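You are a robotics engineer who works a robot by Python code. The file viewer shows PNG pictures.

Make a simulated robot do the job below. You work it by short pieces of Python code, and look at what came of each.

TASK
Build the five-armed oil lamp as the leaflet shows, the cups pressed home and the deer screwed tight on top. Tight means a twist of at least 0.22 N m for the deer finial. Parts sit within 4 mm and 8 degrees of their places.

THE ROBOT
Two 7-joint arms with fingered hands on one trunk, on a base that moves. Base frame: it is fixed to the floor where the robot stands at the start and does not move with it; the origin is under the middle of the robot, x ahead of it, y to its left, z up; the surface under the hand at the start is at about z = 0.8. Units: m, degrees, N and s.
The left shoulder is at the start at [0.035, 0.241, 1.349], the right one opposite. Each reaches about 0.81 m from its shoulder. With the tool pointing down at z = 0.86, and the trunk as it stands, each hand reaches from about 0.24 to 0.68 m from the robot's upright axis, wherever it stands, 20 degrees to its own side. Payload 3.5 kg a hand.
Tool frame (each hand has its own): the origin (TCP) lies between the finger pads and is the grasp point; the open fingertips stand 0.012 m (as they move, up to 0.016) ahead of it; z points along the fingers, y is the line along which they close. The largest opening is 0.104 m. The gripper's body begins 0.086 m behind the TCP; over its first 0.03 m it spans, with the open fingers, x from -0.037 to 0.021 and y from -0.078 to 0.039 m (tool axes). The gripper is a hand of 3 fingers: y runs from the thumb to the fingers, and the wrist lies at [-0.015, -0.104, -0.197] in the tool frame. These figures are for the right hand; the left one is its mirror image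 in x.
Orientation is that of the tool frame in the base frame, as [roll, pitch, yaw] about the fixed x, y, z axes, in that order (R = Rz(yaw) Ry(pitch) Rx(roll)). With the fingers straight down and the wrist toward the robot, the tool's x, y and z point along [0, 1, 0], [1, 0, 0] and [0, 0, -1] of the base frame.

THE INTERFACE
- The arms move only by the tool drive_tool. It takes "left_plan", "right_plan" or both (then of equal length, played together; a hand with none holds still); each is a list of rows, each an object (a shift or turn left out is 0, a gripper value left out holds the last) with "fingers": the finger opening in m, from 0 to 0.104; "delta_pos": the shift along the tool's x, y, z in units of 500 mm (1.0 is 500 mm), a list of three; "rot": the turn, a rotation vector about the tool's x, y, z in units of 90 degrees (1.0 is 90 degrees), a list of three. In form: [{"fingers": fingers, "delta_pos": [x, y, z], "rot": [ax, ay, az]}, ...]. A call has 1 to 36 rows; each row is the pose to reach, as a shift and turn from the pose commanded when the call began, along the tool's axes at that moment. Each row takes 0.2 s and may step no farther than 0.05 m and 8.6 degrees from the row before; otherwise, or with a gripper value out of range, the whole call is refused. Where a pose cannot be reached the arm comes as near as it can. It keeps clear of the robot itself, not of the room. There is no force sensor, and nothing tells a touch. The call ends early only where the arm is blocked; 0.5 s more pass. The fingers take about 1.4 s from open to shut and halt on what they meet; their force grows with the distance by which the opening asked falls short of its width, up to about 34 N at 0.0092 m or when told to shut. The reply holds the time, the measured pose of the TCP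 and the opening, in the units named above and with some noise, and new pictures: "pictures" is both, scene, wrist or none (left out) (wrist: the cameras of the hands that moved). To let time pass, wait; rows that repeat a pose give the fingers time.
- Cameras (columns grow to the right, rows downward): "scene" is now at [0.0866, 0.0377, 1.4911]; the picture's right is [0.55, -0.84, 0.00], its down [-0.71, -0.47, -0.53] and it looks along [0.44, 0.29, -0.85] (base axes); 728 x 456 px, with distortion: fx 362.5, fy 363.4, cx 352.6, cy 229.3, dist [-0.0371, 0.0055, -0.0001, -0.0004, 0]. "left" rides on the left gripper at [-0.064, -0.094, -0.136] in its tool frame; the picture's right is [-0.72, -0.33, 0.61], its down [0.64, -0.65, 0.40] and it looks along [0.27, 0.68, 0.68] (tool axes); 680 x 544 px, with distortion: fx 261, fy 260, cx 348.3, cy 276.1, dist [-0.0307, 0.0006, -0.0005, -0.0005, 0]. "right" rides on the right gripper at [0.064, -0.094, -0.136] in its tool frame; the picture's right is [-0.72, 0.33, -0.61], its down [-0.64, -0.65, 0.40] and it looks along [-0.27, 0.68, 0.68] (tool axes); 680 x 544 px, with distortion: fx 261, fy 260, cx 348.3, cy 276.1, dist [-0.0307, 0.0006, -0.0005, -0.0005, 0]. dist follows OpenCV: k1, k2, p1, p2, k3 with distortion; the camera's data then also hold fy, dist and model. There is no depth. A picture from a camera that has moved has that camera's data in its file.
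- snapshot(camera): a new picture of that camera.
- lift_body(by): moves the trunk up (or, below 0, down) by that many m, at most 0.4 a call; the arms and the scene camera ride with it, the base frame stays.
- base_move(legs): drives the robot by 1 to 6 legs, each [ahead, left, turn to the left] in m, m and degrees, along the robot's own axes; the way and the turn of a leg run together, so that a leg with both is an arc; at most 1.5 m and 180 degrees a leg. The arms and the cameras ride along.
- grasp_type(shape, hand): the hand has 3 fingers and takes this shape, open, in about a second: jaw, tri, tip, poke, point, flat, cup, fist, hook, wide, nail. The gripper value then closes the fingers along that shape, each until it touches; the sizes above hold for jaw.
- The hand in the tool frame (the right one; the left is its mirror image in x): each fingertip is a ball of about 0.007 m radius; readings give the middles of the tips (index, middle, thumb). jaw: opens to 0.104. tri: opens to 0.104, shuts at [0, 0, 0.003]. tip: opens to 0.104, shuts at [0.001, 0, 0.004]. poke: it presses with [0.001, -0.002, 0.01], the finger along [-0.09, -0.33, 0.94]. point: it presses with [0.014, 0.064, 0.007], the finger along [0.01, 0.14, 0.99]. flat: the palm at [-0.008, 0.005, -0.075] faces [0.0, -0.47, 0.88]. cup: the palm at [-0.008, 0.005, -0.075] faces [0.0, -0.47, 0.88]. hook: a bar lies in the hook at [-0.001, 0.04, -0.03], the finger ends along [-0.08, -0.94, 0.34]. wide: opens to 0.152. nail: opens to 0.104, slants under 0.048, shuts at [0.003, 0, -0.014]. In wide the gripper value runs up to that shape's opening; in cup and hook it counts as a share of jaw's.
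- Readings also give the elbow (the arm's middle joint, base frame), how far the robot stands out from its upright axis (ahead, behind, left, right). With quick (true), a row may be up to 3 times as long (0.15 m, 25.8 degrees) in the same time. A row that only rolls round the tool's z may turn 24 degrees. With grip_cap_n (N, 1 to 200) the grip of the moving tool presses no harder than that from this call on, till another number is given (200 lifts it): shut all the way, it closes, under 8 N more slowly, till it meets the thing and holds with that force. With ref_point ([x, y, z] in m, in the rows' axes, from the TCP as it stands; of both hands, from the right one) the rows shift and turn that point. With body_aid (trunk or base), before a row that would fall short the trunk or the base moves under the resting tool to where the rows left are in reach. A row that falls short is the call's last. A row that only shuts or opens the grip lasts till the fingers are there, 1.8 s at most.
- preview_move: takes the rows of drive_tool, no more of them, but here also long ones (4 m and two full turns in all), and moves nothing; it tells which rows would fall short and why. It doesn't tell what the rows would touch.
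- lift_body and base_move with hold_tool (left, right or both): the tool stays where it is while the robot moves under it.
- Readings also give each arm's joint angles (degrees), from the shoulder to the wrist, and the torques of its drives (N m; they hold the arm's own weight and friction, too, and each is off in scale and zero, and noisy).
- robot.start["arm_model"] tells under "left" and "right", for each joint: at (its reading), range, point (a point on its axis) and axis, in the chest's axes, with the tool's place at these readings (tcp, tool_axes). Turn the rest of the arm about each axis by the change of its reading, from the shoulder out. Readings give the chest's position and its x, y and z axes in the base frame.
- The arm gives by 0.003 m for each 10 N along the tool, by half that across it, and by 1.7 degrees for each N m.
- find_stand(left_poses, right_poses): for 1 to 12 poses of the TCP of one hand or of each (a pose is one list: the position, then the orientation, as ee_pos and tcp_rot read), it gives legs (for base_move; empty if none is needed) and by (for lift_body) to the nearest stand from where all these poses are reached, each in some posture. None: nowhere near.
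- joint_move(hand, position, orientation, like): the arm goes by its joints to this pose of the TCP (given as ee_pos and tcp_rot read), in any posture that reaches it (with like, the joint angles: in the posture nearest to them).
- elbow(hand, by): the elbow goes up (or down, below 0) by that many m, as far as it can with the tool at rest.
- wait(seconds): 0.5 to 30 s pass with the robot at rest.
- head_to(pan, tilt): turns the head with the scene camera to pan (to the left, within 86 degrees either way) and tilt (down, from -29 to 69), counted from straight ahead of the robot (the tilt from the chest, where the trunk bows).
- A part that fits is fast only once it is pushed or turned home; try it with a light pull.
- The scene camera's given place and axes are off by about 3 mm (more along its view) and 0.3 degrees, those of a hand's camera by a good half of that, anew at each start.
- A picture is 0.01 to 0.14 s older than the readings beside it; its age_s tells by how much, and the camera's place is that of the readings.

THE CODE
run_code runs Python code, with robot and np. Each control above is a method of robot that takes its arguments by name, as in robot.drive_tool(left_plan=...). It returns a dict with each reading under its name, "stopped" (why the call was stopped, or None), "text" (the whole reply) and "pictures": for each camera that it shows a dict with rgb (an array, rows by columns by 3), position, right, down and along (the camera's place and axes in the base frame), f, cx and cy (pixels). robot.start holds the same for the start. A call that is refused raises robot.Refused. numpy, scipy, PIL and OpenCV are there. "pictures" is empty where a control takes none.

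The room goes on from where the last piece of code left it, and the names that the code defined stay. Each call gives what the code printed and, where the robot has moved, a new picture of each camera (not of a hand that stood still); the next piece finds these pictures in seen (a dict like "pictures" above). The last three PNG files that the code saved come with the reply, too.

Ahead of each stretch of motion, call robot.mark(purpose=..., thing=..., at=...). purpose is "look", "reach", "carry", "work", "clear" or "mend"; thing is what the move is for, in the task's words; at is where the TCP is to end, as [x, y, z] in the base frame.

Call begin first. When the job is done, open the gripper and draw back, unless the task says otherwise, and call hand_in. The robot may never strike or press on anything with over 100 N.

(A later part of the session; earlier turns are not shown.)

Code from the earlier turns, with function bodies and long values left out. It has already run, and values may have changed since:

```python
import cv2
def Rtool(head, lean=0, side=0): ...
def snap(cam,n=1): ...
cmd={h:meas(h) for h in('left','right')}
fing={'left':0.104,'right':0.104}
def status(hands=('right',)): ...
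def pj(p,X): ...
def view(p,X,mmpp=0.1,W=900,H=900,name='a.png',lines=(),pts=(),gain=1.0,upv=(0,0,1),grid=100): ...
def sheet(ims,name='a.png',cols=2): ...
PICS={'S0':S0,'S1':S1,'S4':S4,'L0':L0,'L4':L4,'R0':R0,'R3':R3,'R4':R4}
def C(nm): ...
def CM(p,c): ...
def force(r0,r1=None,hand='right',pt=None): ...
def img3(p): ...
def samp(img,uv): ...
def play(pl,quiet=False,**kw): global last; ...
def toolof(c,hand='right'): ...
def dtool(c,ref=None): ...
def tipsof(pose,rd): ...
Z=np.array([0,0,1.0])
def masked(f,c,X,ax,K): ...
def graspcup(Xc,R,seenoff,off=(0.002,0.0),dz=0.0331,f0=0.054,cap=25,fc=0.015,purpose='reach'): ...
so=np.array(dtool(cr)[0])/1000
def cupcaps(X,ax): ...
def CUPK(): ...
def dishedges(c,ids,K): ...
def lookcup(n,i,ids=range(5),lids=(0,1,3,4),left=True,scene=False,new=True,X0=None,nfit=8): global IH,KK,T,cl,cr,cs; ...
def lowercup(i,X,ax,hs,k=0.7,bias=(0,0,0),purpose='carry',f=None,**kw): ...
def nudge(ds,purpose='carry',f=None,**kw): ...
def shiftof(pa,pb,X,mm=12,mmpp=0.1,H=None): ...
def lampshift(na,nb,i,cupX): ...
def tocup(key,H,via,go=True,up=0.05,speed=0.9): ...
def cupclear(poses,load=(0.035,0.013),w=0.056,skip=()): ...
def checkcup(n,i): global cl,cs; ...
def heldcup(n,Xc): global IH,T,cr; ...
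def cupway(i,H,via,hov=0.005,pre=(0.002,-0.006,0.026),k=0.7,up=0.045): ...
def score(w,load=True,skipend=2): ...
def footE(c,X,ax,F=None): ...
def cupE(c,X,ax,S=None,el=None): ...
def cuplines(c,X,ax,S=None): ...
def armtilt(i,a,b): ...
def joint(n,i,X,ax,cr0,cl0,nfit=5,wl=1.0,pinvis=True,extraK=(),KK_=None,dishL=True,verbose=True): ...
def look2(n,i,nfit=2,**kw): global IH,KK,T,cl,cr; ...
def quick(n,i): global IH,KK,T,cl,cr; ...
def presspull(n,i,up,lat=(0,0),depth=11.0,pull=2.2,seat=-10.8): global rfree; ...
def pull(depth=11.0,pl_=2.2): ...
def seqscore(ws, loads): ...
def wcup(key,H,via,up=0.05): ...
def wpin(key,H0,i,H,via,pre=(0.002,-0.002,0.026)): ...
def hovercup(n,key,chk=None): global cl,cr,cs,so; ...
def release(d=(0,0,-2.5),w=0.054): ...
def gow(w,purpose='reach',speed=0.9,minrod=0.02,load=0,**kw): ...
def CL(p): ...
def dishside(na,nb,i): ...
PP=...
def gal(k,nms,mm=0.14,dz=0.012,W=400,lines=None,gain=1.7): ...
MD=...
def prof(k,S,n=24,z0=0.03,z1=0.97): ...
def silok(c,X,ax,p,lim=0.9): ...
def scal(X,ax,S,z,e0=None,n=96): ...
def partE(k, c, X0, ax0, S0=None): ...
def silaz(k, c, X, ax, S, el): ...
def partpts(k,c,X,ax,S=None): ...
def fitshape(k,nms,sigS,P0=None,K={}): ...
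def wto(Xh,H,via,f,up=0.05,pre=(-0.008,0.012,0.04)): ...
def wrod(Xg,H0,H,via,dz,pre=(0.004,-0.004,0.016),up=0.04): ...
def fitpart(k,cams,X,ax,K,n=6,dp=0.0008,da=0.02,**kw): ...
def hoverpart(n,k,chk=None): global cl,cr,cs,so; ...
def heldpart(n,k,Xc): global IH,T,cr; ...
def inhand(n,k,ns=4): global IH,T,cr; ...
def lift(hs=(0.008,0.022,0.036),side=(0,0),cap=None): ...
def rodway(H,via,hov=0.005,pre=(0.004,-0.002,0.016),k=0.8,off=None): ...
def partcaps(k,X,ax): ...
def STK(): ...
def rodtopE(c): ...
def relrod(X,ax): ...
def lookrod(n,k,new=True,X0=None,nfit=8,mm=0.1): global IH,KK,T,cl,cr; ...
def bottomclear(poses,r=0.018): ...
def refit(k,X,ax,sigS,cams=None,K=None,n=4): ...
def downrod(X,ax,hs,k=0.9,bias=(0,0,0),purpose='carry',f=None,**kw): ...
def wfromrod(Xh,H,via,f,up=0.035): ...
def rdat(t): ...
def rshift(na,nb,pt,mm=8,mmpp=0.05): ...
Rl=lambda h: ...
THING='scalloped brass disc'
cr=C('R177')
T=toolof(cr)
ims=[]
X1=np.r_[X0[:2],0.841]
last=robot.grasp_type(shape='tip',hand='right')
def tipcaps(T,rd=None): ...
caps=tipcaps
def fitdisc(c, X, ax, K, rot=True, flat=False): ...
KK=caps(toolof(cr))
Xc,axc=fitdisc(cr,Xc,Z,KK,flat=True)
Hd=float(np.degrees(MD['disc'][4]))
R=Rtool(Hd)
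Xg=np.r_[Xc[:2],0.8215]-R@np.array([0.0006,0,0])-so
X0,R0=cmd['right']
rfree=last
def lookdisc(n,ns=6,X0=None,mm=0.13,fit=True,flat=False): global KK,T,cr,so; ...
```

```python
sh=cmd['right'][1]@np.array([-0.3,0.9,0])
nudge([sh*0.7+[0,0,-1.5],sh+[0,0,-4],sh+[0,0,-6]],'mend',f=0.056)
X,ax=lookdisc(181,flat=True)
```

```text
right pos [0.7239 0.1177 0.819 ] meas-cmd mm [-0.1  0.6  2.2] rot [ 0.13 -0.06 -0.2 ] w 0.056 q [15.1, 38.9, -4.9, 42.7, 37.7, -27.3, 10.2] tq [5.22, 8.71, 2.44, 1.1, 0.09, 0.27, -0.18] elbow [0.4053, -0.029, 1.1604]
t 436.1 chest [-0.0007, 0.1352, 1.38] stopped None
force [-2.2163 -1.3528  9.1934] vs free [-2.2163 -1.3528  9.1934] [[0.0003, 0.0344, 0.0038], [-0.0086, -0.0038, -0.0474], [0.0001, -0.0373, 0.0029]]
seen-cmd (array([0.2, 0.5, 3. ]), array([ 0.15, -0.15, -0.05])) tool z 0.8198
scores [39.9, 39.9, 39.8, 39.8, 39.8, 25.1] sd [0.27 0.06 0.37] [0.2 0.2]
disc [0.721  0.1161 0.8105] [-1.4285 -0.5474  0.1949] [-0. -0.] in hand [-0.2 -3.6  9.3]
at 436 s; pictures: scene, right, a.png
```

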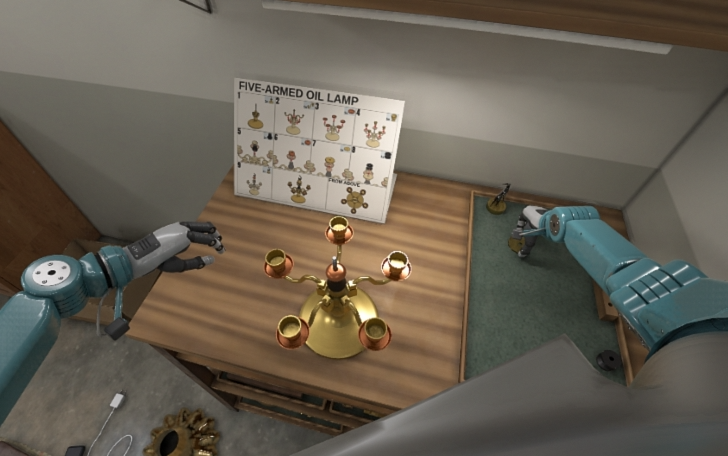

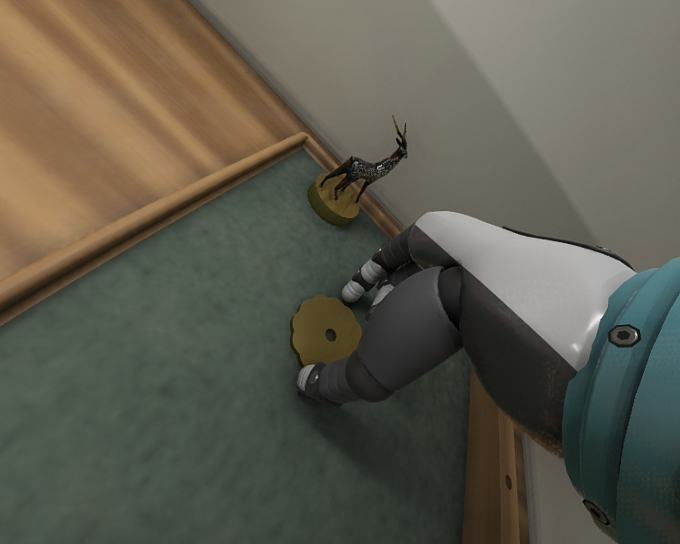

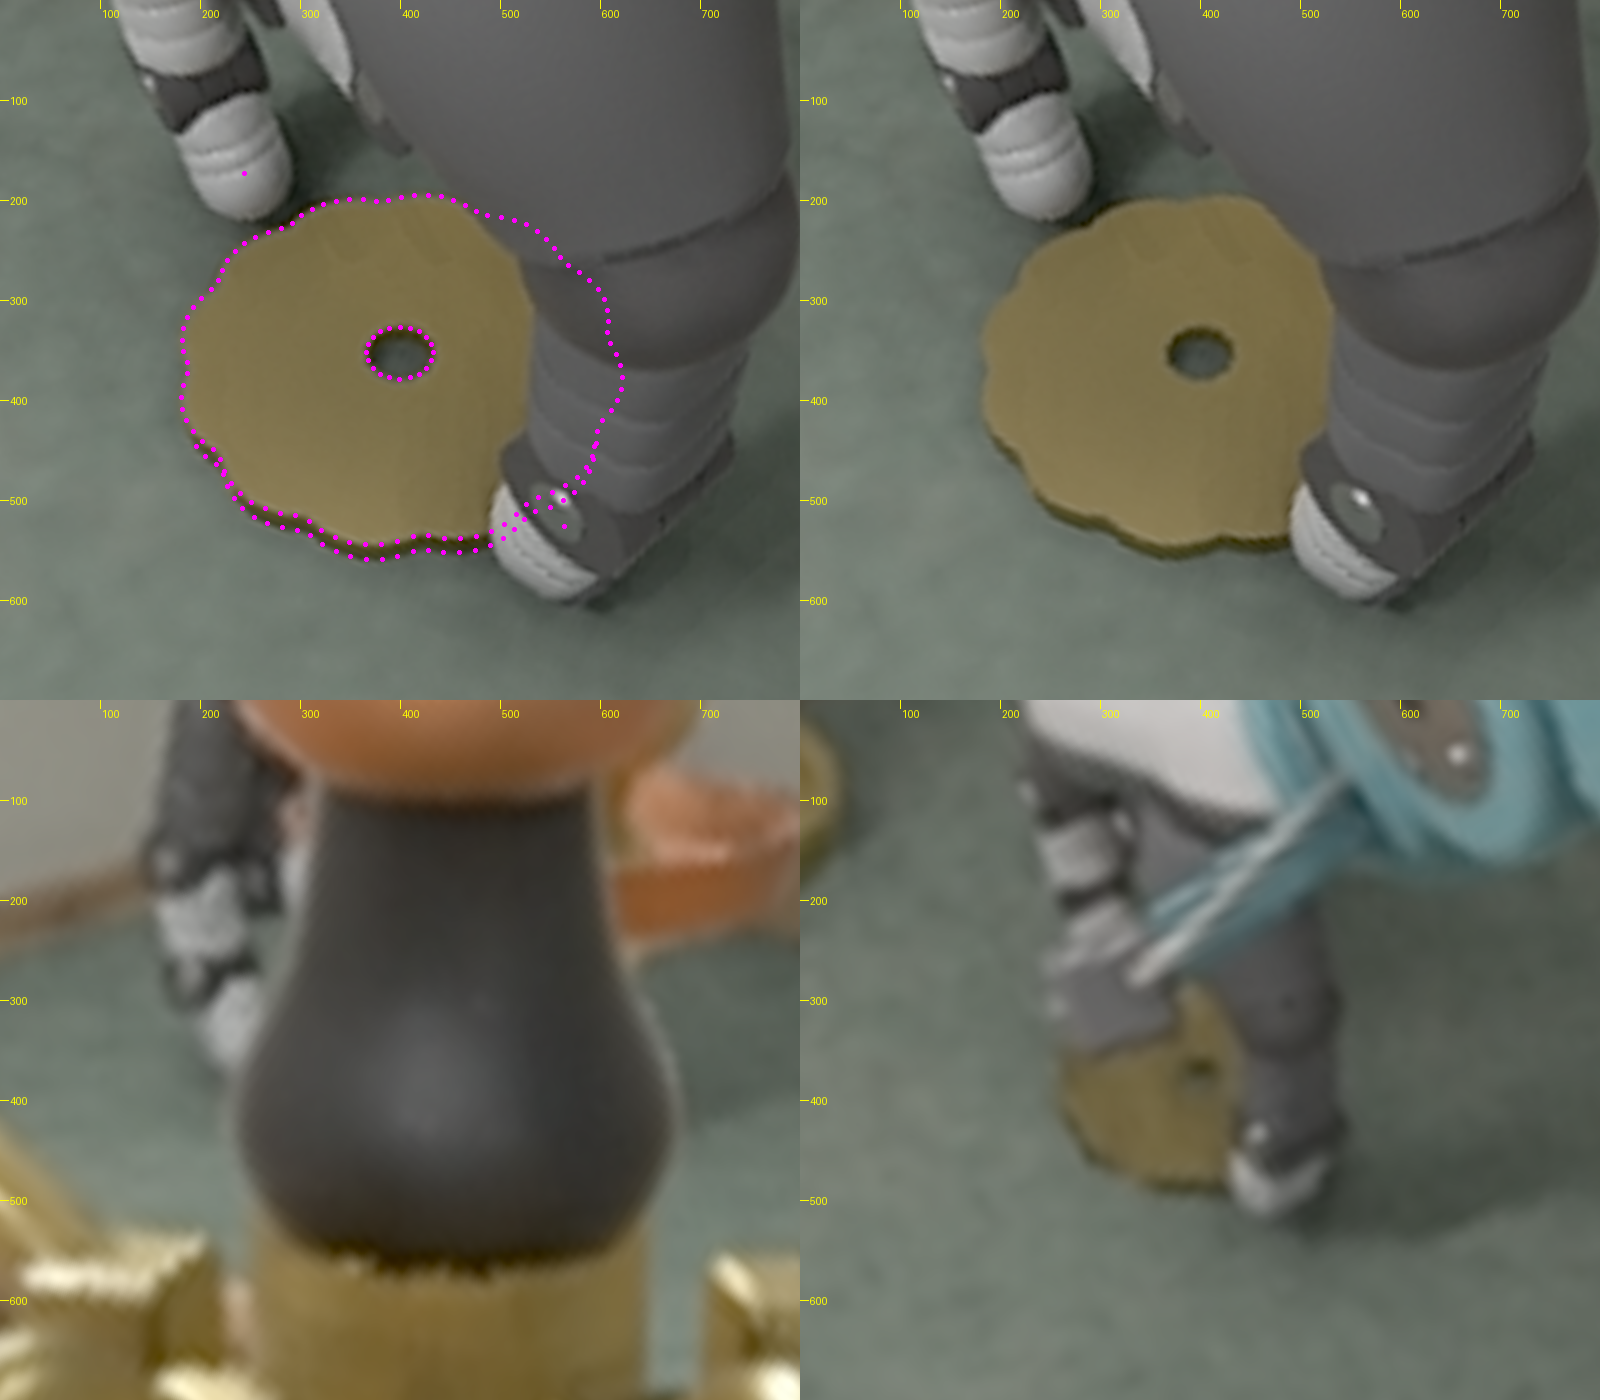

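```python
def vshift(n1,n2,X,mm=0.15,W=300):
    a=view(C(n1),X,mm,W,W,None,grid=0); c2=C(n2)
    # re-project picture 2 through the horizontal plane at X into view 1
    gx,gy=np.meshgrid(np.arange(W),np.arange(W)); D=a['along']+((gx-a['cx'])/a['f'])[...,None]*a['right']+((gy-a['cy'])/a['f'])[...,None]*a['down']
    Pw=a['position']+D*((X[2]-a['position'][2])/D[...,2])[...,None]; m=pj(c2,Pw).astype(np.float32)
    b=cv2.remap(c2['f32'],m[...,0],m[...,1],cv2.INTER_CUBIC); A=a['rgb'].astype(np.float32).mean(2); B=b.mean(2)
    w=np.eye(2,3,dtype=np.float32); cc,w=cv2.findTransformECC(A,B,w,cv2.MOTION_TRANSLATION,(3,100,1e-5),None,3)
    i=W//2; du=(Pw[i,i+1]-Pw[i,i])*w[0,2]+(Pw[i+1,i]-Pw[i,i])*w[1,2]; return round(cc,3),(du*1000).round(2)
for X_ in ([0.82,0.20,0.815],[0.70,0.20,0.81],[0.66,0.17,0.81],[0.76,0.19,0.81]):
    try: print(X_,vshift('R180','R181',np.array(X_)))
    except Exception as e: print(X_,'fail')
print(vshift('R180','R181',np.array([0.7225,0.1166,0.8135]),mm=0.06))
```

```text
[0.82, 0.2, 0.815] (0.99, array([-1.08,  1.04,  0.  ]))
[0.7, 0.2, 0.81] (0.992, array([-1.04,  0.9 ,  0.  ]))
[0.66, 0.17, 0.81] (0.917, array([-1.02,  0.82,  0.  ]))
[0.76, 0.19, 0.81] (0.998, array([-1.03,  1.04,  0.  ]))
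(0.979, array([-2.53,  0.21,  0.  ]))
at 436 s; pictures: none, as the robot has not moved
```

```python
X0,R=cmd['right']; X1=X0+[0,0,-0.0025]+R@np.array([0,-0.001,0])
robot.mark(purpose='mend',thing=THING,at=X1.tolist())
play({'right':[(X1,R,0.056),(X1,R,0.056),(X1,R,0.03)]},grip_cap_n=22); print(last['right_fingertips'],force(rfree)[0])
X,ax=lookdisc(182,X0=X)
```

```text
right pos [0.7257 0.1169 0.8196] meas-cmd mm [2.7 0.2 5.3] rot [ 0.46 -0.35 -0.2 ] w 0.0511 q [15.5, 38.8, -5.0, 41.9, 38.1, -26.5, 9.6] tq [1.29, 5.87, 1.4, -0.3, -0.1, -0.66, -0.22] elbow [0.4095, -0.0292, 1.1548]
t 437.3 chest [-0.0011, 0.1353, 1.38] stopped None
[[-0.0008, 0.0306, 0.0035], [-0.009, -0.0039, -0.0474], [-0.0002, -0.0374, 0.0026]] [-1.4538 -0.5225 15.6313]
seen-cmd (array([3. , 1.8, 6.1]), array([ 0.44, -0.51, -0.14])) tool z 0.8204
scores [41.5, 41.5, 41.5, 41.5, 41.4, 41.4] sd [0.43 0.07 0.57] [0.4 0.4]
disc [0.7218 0.1163 0.8107] [0.8003 0.1904 0.2079] [-0.2  0. ] in hand [-0.5 -5.   9.6]
at 437 s; pictures: scene, right, a.png
```

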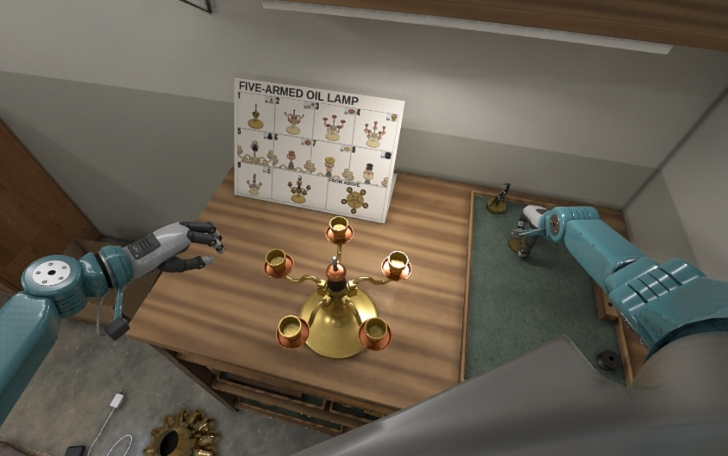

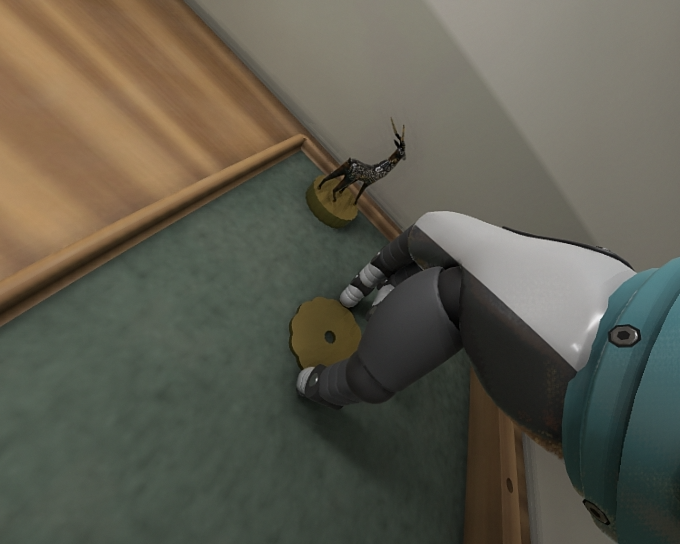

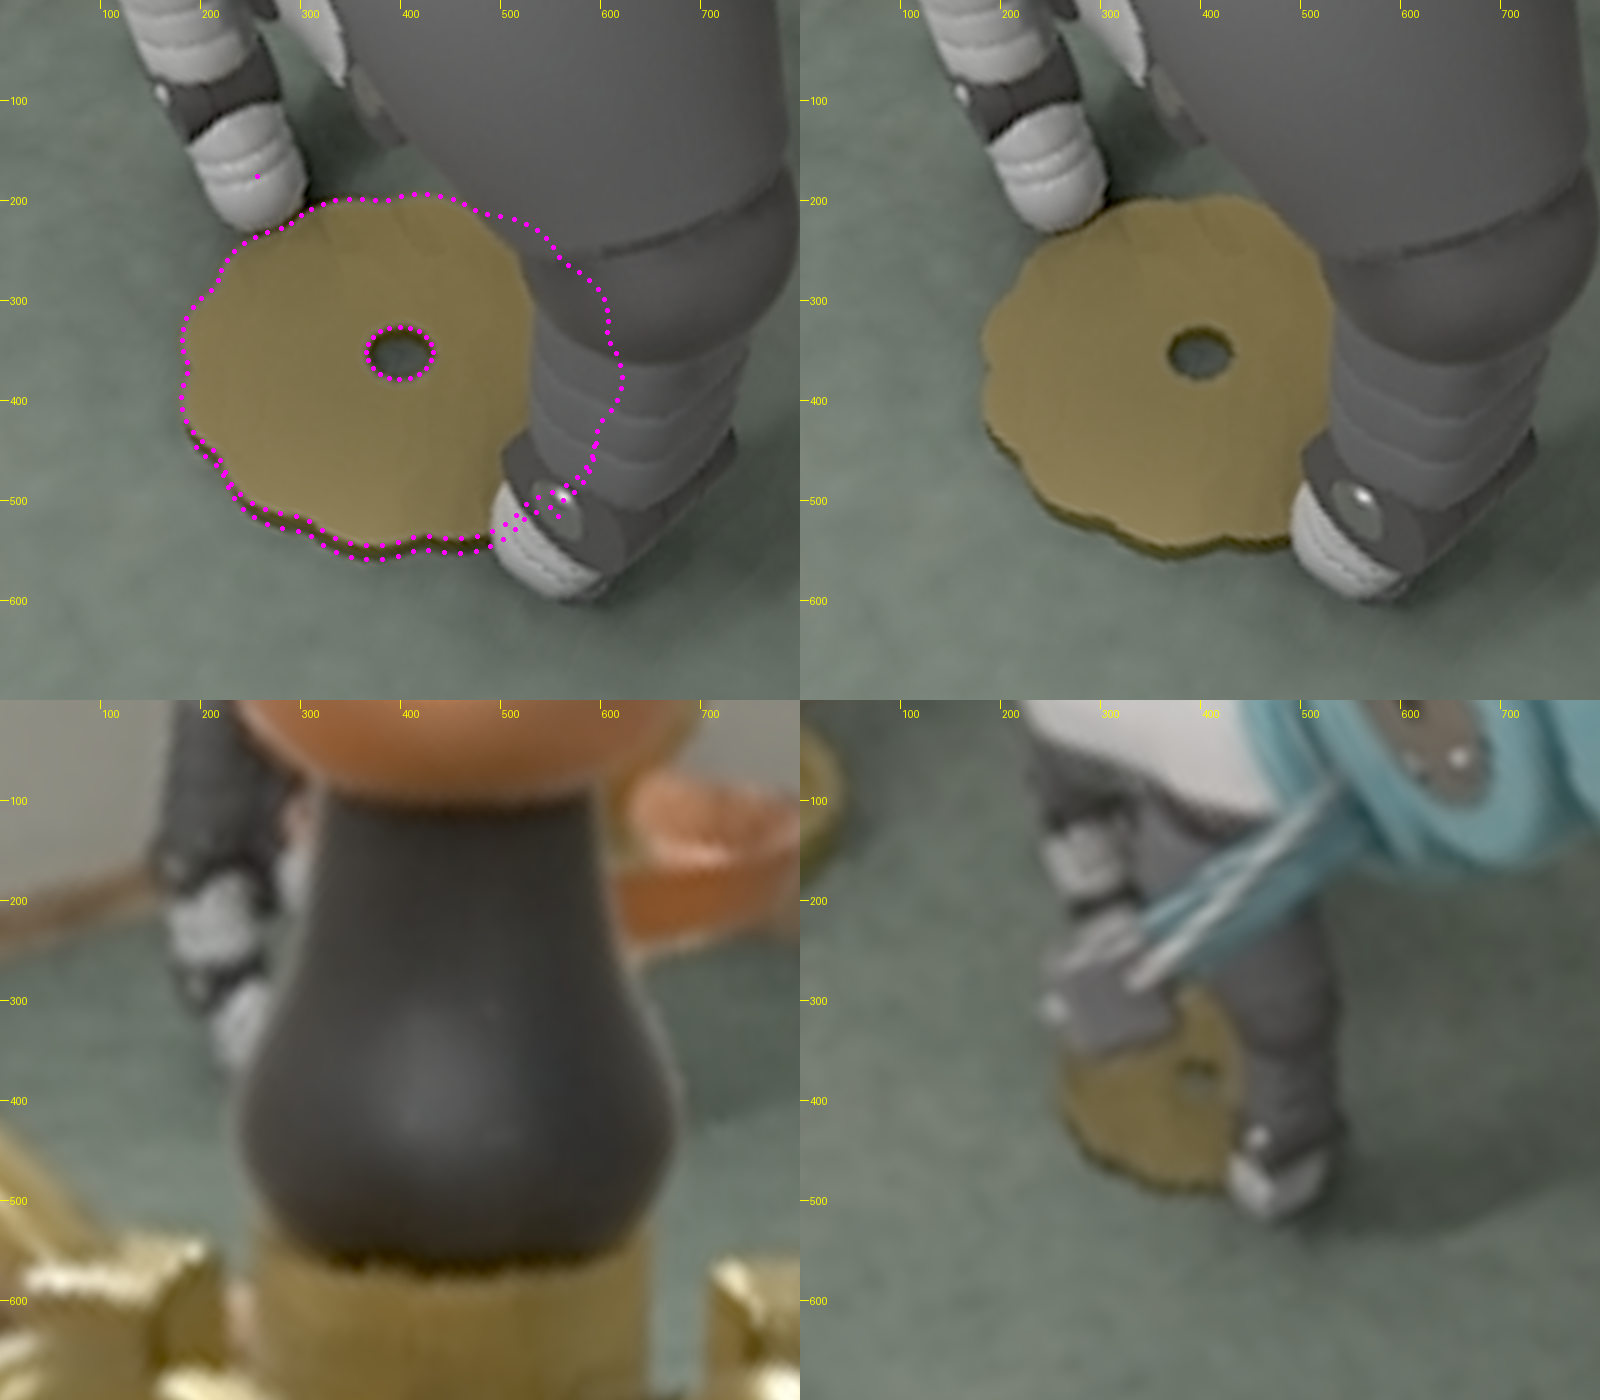

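```python
nudge([(0,0,2),(0,0,4),(0,0,5.3),(0,0,5.3),(0,0,5.3)],'mend',f=0.03,grip_cap_n=6)
X,ax=lookdisc(183,X0=X)
```

```text
right pos [0.7234 0.1165 0.8219] meas-cmd mm [ 0.4 -0.2  2.3] rot [ 0.22 -0.02 -0.2 ] w 0.0387 q [14.6, 39.2, -4.7, 43.7, 37.6, -27.9, 10.7] tq [3.73, 9.23, 3.04, 1.09, -0.18, 0.18, -0.11] elbow [0.4087, -0.0331, 1.1571]
t 438.7 chest [-0.0004, 0.1354, 1.38] stopped None
force [-0.9452  0.5219 -7.053 ] vs free [-2.1142  0.2044  8.2042] [[0.0005, 0.025, 0.0035], [-0.0097, -0.0031, -0.0572], [0.0004, -0.0288, 0.0021]]
seen-cmd (array([0.5, 0.4, 1.7]), array([ 0.17,  0.  , -0.09])) tool z 0.8213
scores [43.1, 43.1, 43.0, 28.2, 28.2, 27.3] sd [0.43 0.07 0.57] [0.4 0.5]
disc [0.7205 0.1161 0.8099] [-1.276  -0.1849 -0.8253] [0.1 0.4] in hand [ 0.1 -3.3 11.4]
at 439 s; pictures: scene, right, a.png
```

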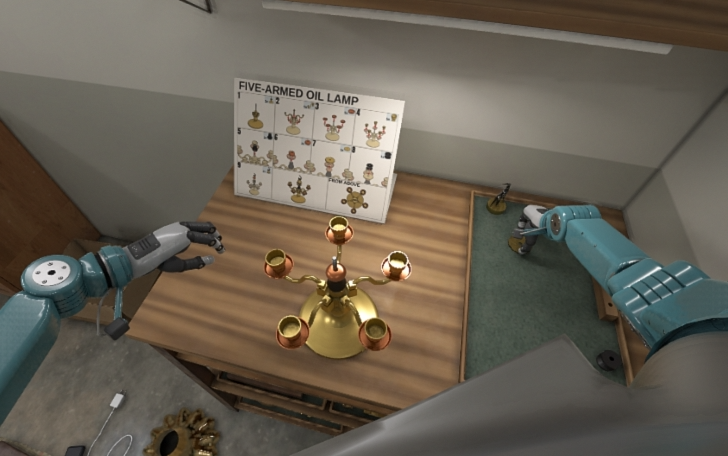

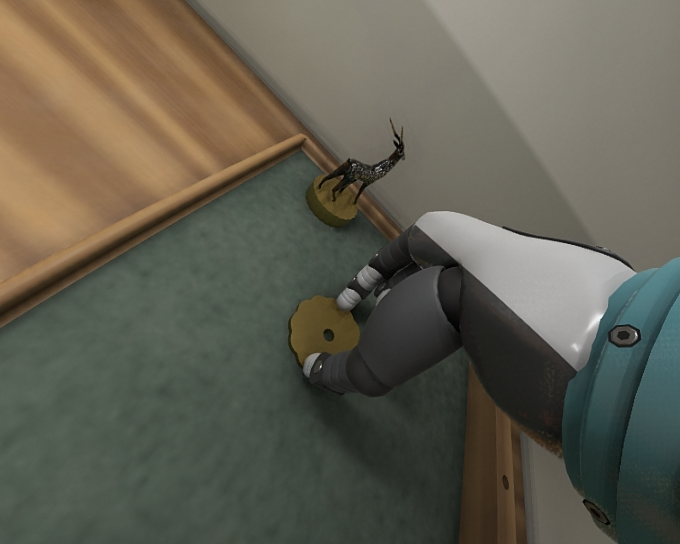

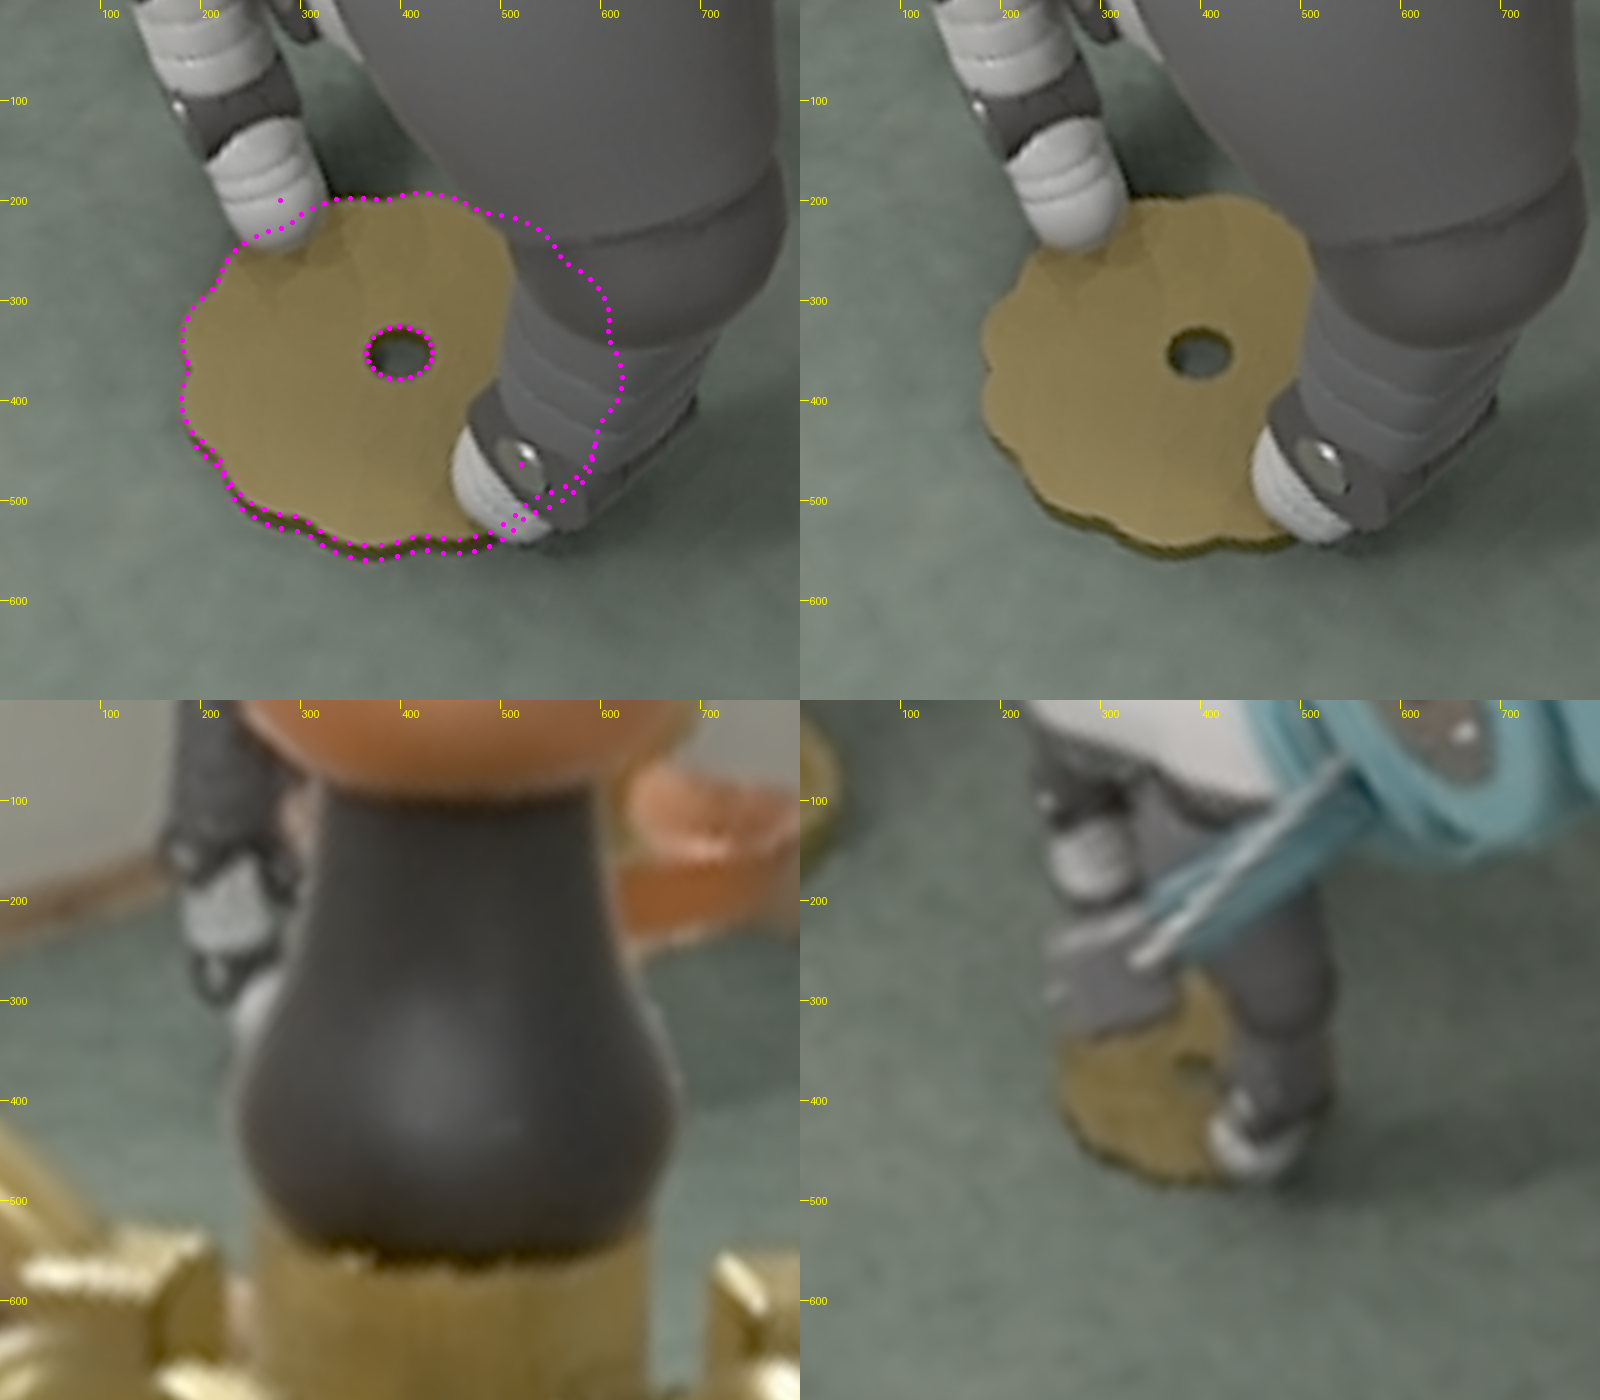

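```python
def zoom(nm,X,mm=0.03,W=900,H=700,pts=(),lines=(),gain=1.7):
    return view(C(nm) if nm[0]!='L' else CL(PICS[nm]),X,mm,W,H,None,gain=gain,pts=pts,lines=lines)
c=C('R171'); T171=toolof(c); W_=lambda T,p:T[0]+T[1]@(np.array(p)/1000)
V171=zoom('R171',W_(T171,[0,28,-6])); VL171=zoom('L171',W_(T171,[0,28,-6]))
c=C('R175'); T175=toolof(c); V175=zoom('R175',W_(T175,[0,31,-6]))
VT171=zoom('L171',W_(T171,[0,-28,-6]))
sheet([V171['im'],VL171['im'],V175['im'],VT171['im']],'a.png',2)
```

```text
at 439 s; pictures: a.png
```

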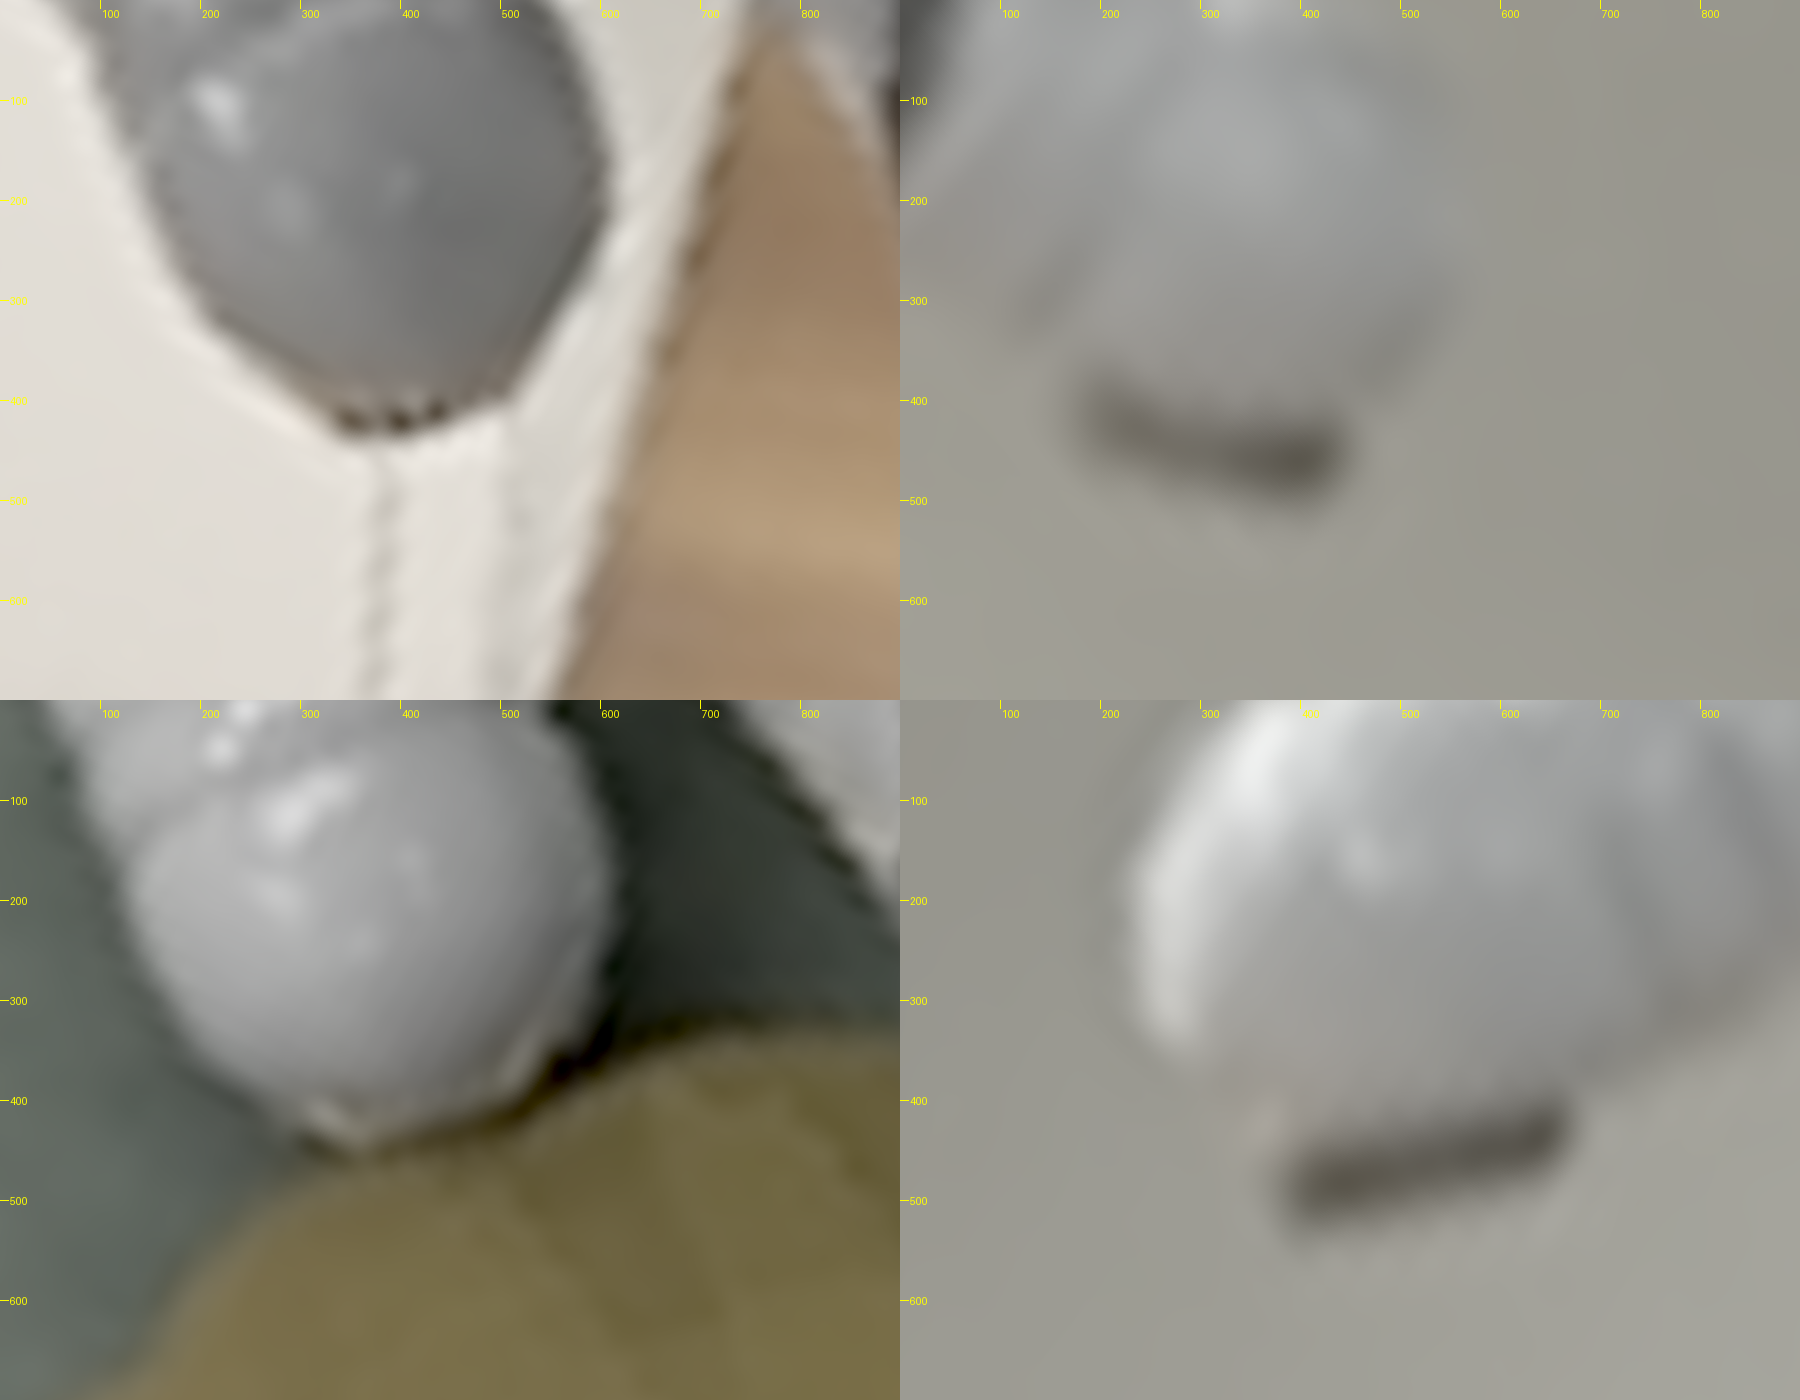

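```python
X0,R=cmd['right']; X1=np.r_[X0[:2],0.838]
robot.mark(purpose='mend',thing=THING,at=X1.tolist())
play({'right':[(X0+[0,0,0.004],R,0.04),(X0+(X1-X0)*0.7,R,0.045),(X1,R,0.06)]},quiet=True)
last=robot.grasp_type(shape='nail',hand='right'); fing['right']=0.104; print(last['right_fingertips'],last['right_width']); status()
PP['disc']=np.array([0.721,0.1161,0.81])
Xc=hoverpart(184,'disc'); KK=caps(toolof(cr))
for _ in range(3): Xc,axc=fitdisc(cr,Xc,Z,KK,flat=True); print(Xc)
sheet([view(cr,Xc,0.12,800,700,None,gain=1.6,pts=l)['im'] for l in (partpts('disc',cr,Xc,axc),())],'a.png',2)
```

```text
[[-0.0002, 0.0585, 0.0021], [-0.0083, -0.0036, -0.0471], [-0.0004, -0.0593, 0.0021]] 0.0978
right pos [0.7221 0.1159 0.837 ] meas-cmd mm [-0.9 -0.8 -1. ] rot [ 0.06  0.13 -0.1 ] w 0.0978 q [10.8, 40.6, -2.8, 51.2, 34.6, -32.0, 15.5] tq [6.42, 10.57, 4.3, 2.82, 0.05, 0.77, -0.08] elbow [0.4062, -0.0486, 1.1568]
t 440.7 chest [0.0002, 0.136, 1.3797] stopped None
scores [32.2, 32.2, 32.2, 32.2, 32.2, 32.2] sd [0.19 0.06 0.31] [0.2 0.2]
[0.7193 0.1163 0.8099] [-1.7026  0.2065 -0.0593] (array([-1.9,  0.7, -1.5]), array([-0.06,  0.11, -0.21]))
notch at 21.5
scores [32.1, 32.1, 32.0, 32.0, 32.0, 32.0] sd [0.2  0.06 0.32] [0.2 0.2]
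[0.7193 0.1163 0.81  ]
notch at 22.0
scores [32.2, 32.2, 32.2, 32.2, 23.4, 23.3] sd [0.19 0.06 0.32] [0.2 0.2]
[0.7193 0.1163 0.8099]
notch at 22.0
scores [32.2, 32.2, 32.2, 32.2, 32.2, 32.2] sd [0.19 0.06 0.32] [0.2 0.2]
[0.7193 0.1163 0.8099]
at 455 s; pictures: scene, right, a.png
```

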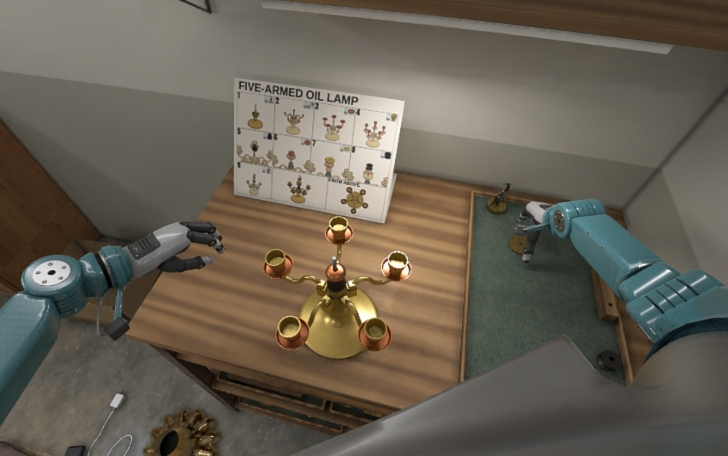

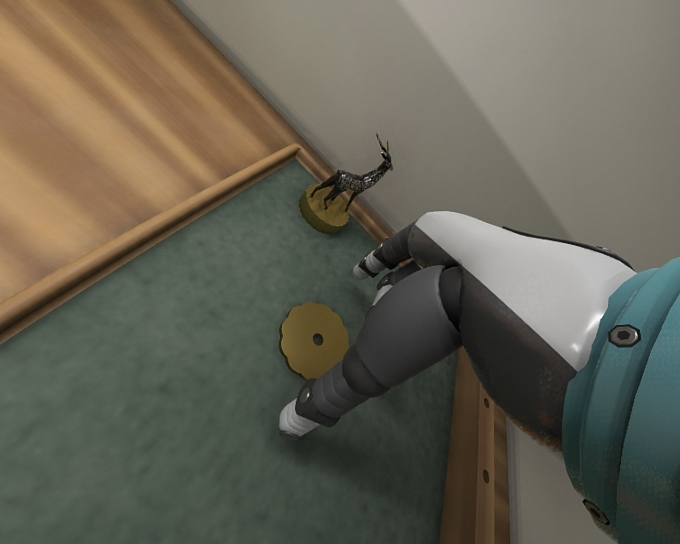

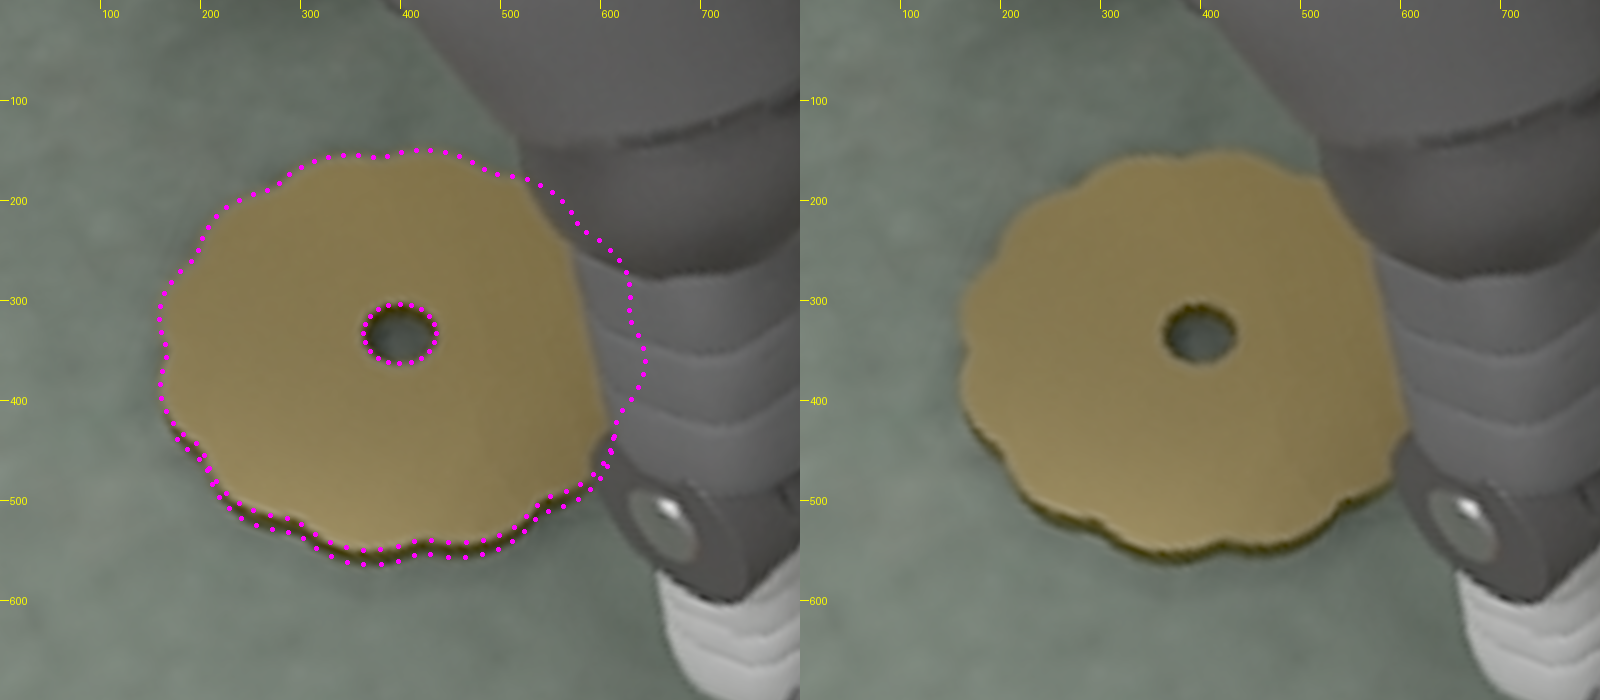

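```python
PP['disc']=Xc.copy(); Hd=22.0; R=Rtool(Hd); Xg=np.r_[Xc[:2],0.8128]-R@np.array([0.0005,-0.0005,0])-so
X0,R0=cmd['right']; robot.mark(purpose='mend',thing=THING,at=Xg.tolist()); d=Xg-X0
play({'right':[(X0+d*[0.3,0.3,0.04],R,0.08),(X0+d*[0.6,0.6,0.1],R,0.062),(X0+d*[0.9,0.9,0.2],R,0.054),(X0+d*[1,1,0.35],R,0.054),(X0+d*[1,1,0.55],R,0.054),(X0+d*[1,1,0.78],R,0.054),(X0+d*[1,1,0.94],R,0.054),(Xg,R,0.054)]},grip_cap_n=20)
print(last['right_fingertips']); rfree=last
def nailcaps(T,rd=None):
    rd=rd or last; tp=tipsof(T,rd); W=lambda p:T[0]+T[1]@np.array(p); D=lambda p:T[1]@np.array(p)
    return [(tp[0],tp[0]+D([0,0.016,-0.008]),0.0095),(tp[0]+D([0,0.016,-0.008]),tp[0]+D([0,0.028,-0.03]),0.01),(tp[2],tp[2]+D([0,-0.02,-0.009]),0.0105),(tp[2]+D([0,-0.02,-0.009]),W([0,-0.046,-0.055]),0.013),(W([0,-0.046,-0.055]),W([0,-0.035,-0.085]),0.021),(W([-0.009,0.032,-0.033]),W([-0.009,0.003,-0.033]),0.0085),(W([-0.008,0.025,-0.085]),W([-0.01,-0.05,-0.135]),0.024),(W([-0.01,-0.05,-0.135]),W([-0.015,-0.104,-0.197]),0.04)]
caps=nailcaps
X,ax=lookdisc(185,flat=True)
```

```text
right pos [0.7213 0.1136 0.8135] meas-cmd mm [-0.5 -1.7 -0.8] rot [ 0.15  0.17 -0.1 ] w 0.0541 q [15.1, 38.6, -5.1, 41.4, 38.6, -26.3, 9.2] tq [7.18, 10.01, 3.46, 2.49, 0.16, 0.86, -0.11] elbow [0.4086, -0.0291, 1.1557]
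t 457.9 chest [0.0002, 0.1359, 1.3797] stopped None
[[0.0005, 0.0338, -0.0098], [-0.0083, -0.0036, -0.0471], [-0.0004, -0.0354, -0.0097]]
seen-cmd (array([-0. , -1.1, -1.6]), array([ 0.03,  0.1 , -0.2 ])) tool z 0.8127
scores [41.3, 41.3, 41.3, 41.3, 41.3, 41.3] sd [0.26 0.06 0.34] [0.2 0.2]
disc [0.7202 0.1155 0.8102] [ 0.9155 -0.8114  0.2455] [-0.1  0. ] in hand [ 1.8 -1.   2.6]
at 458 s; pictures: scene, right, a.png
```

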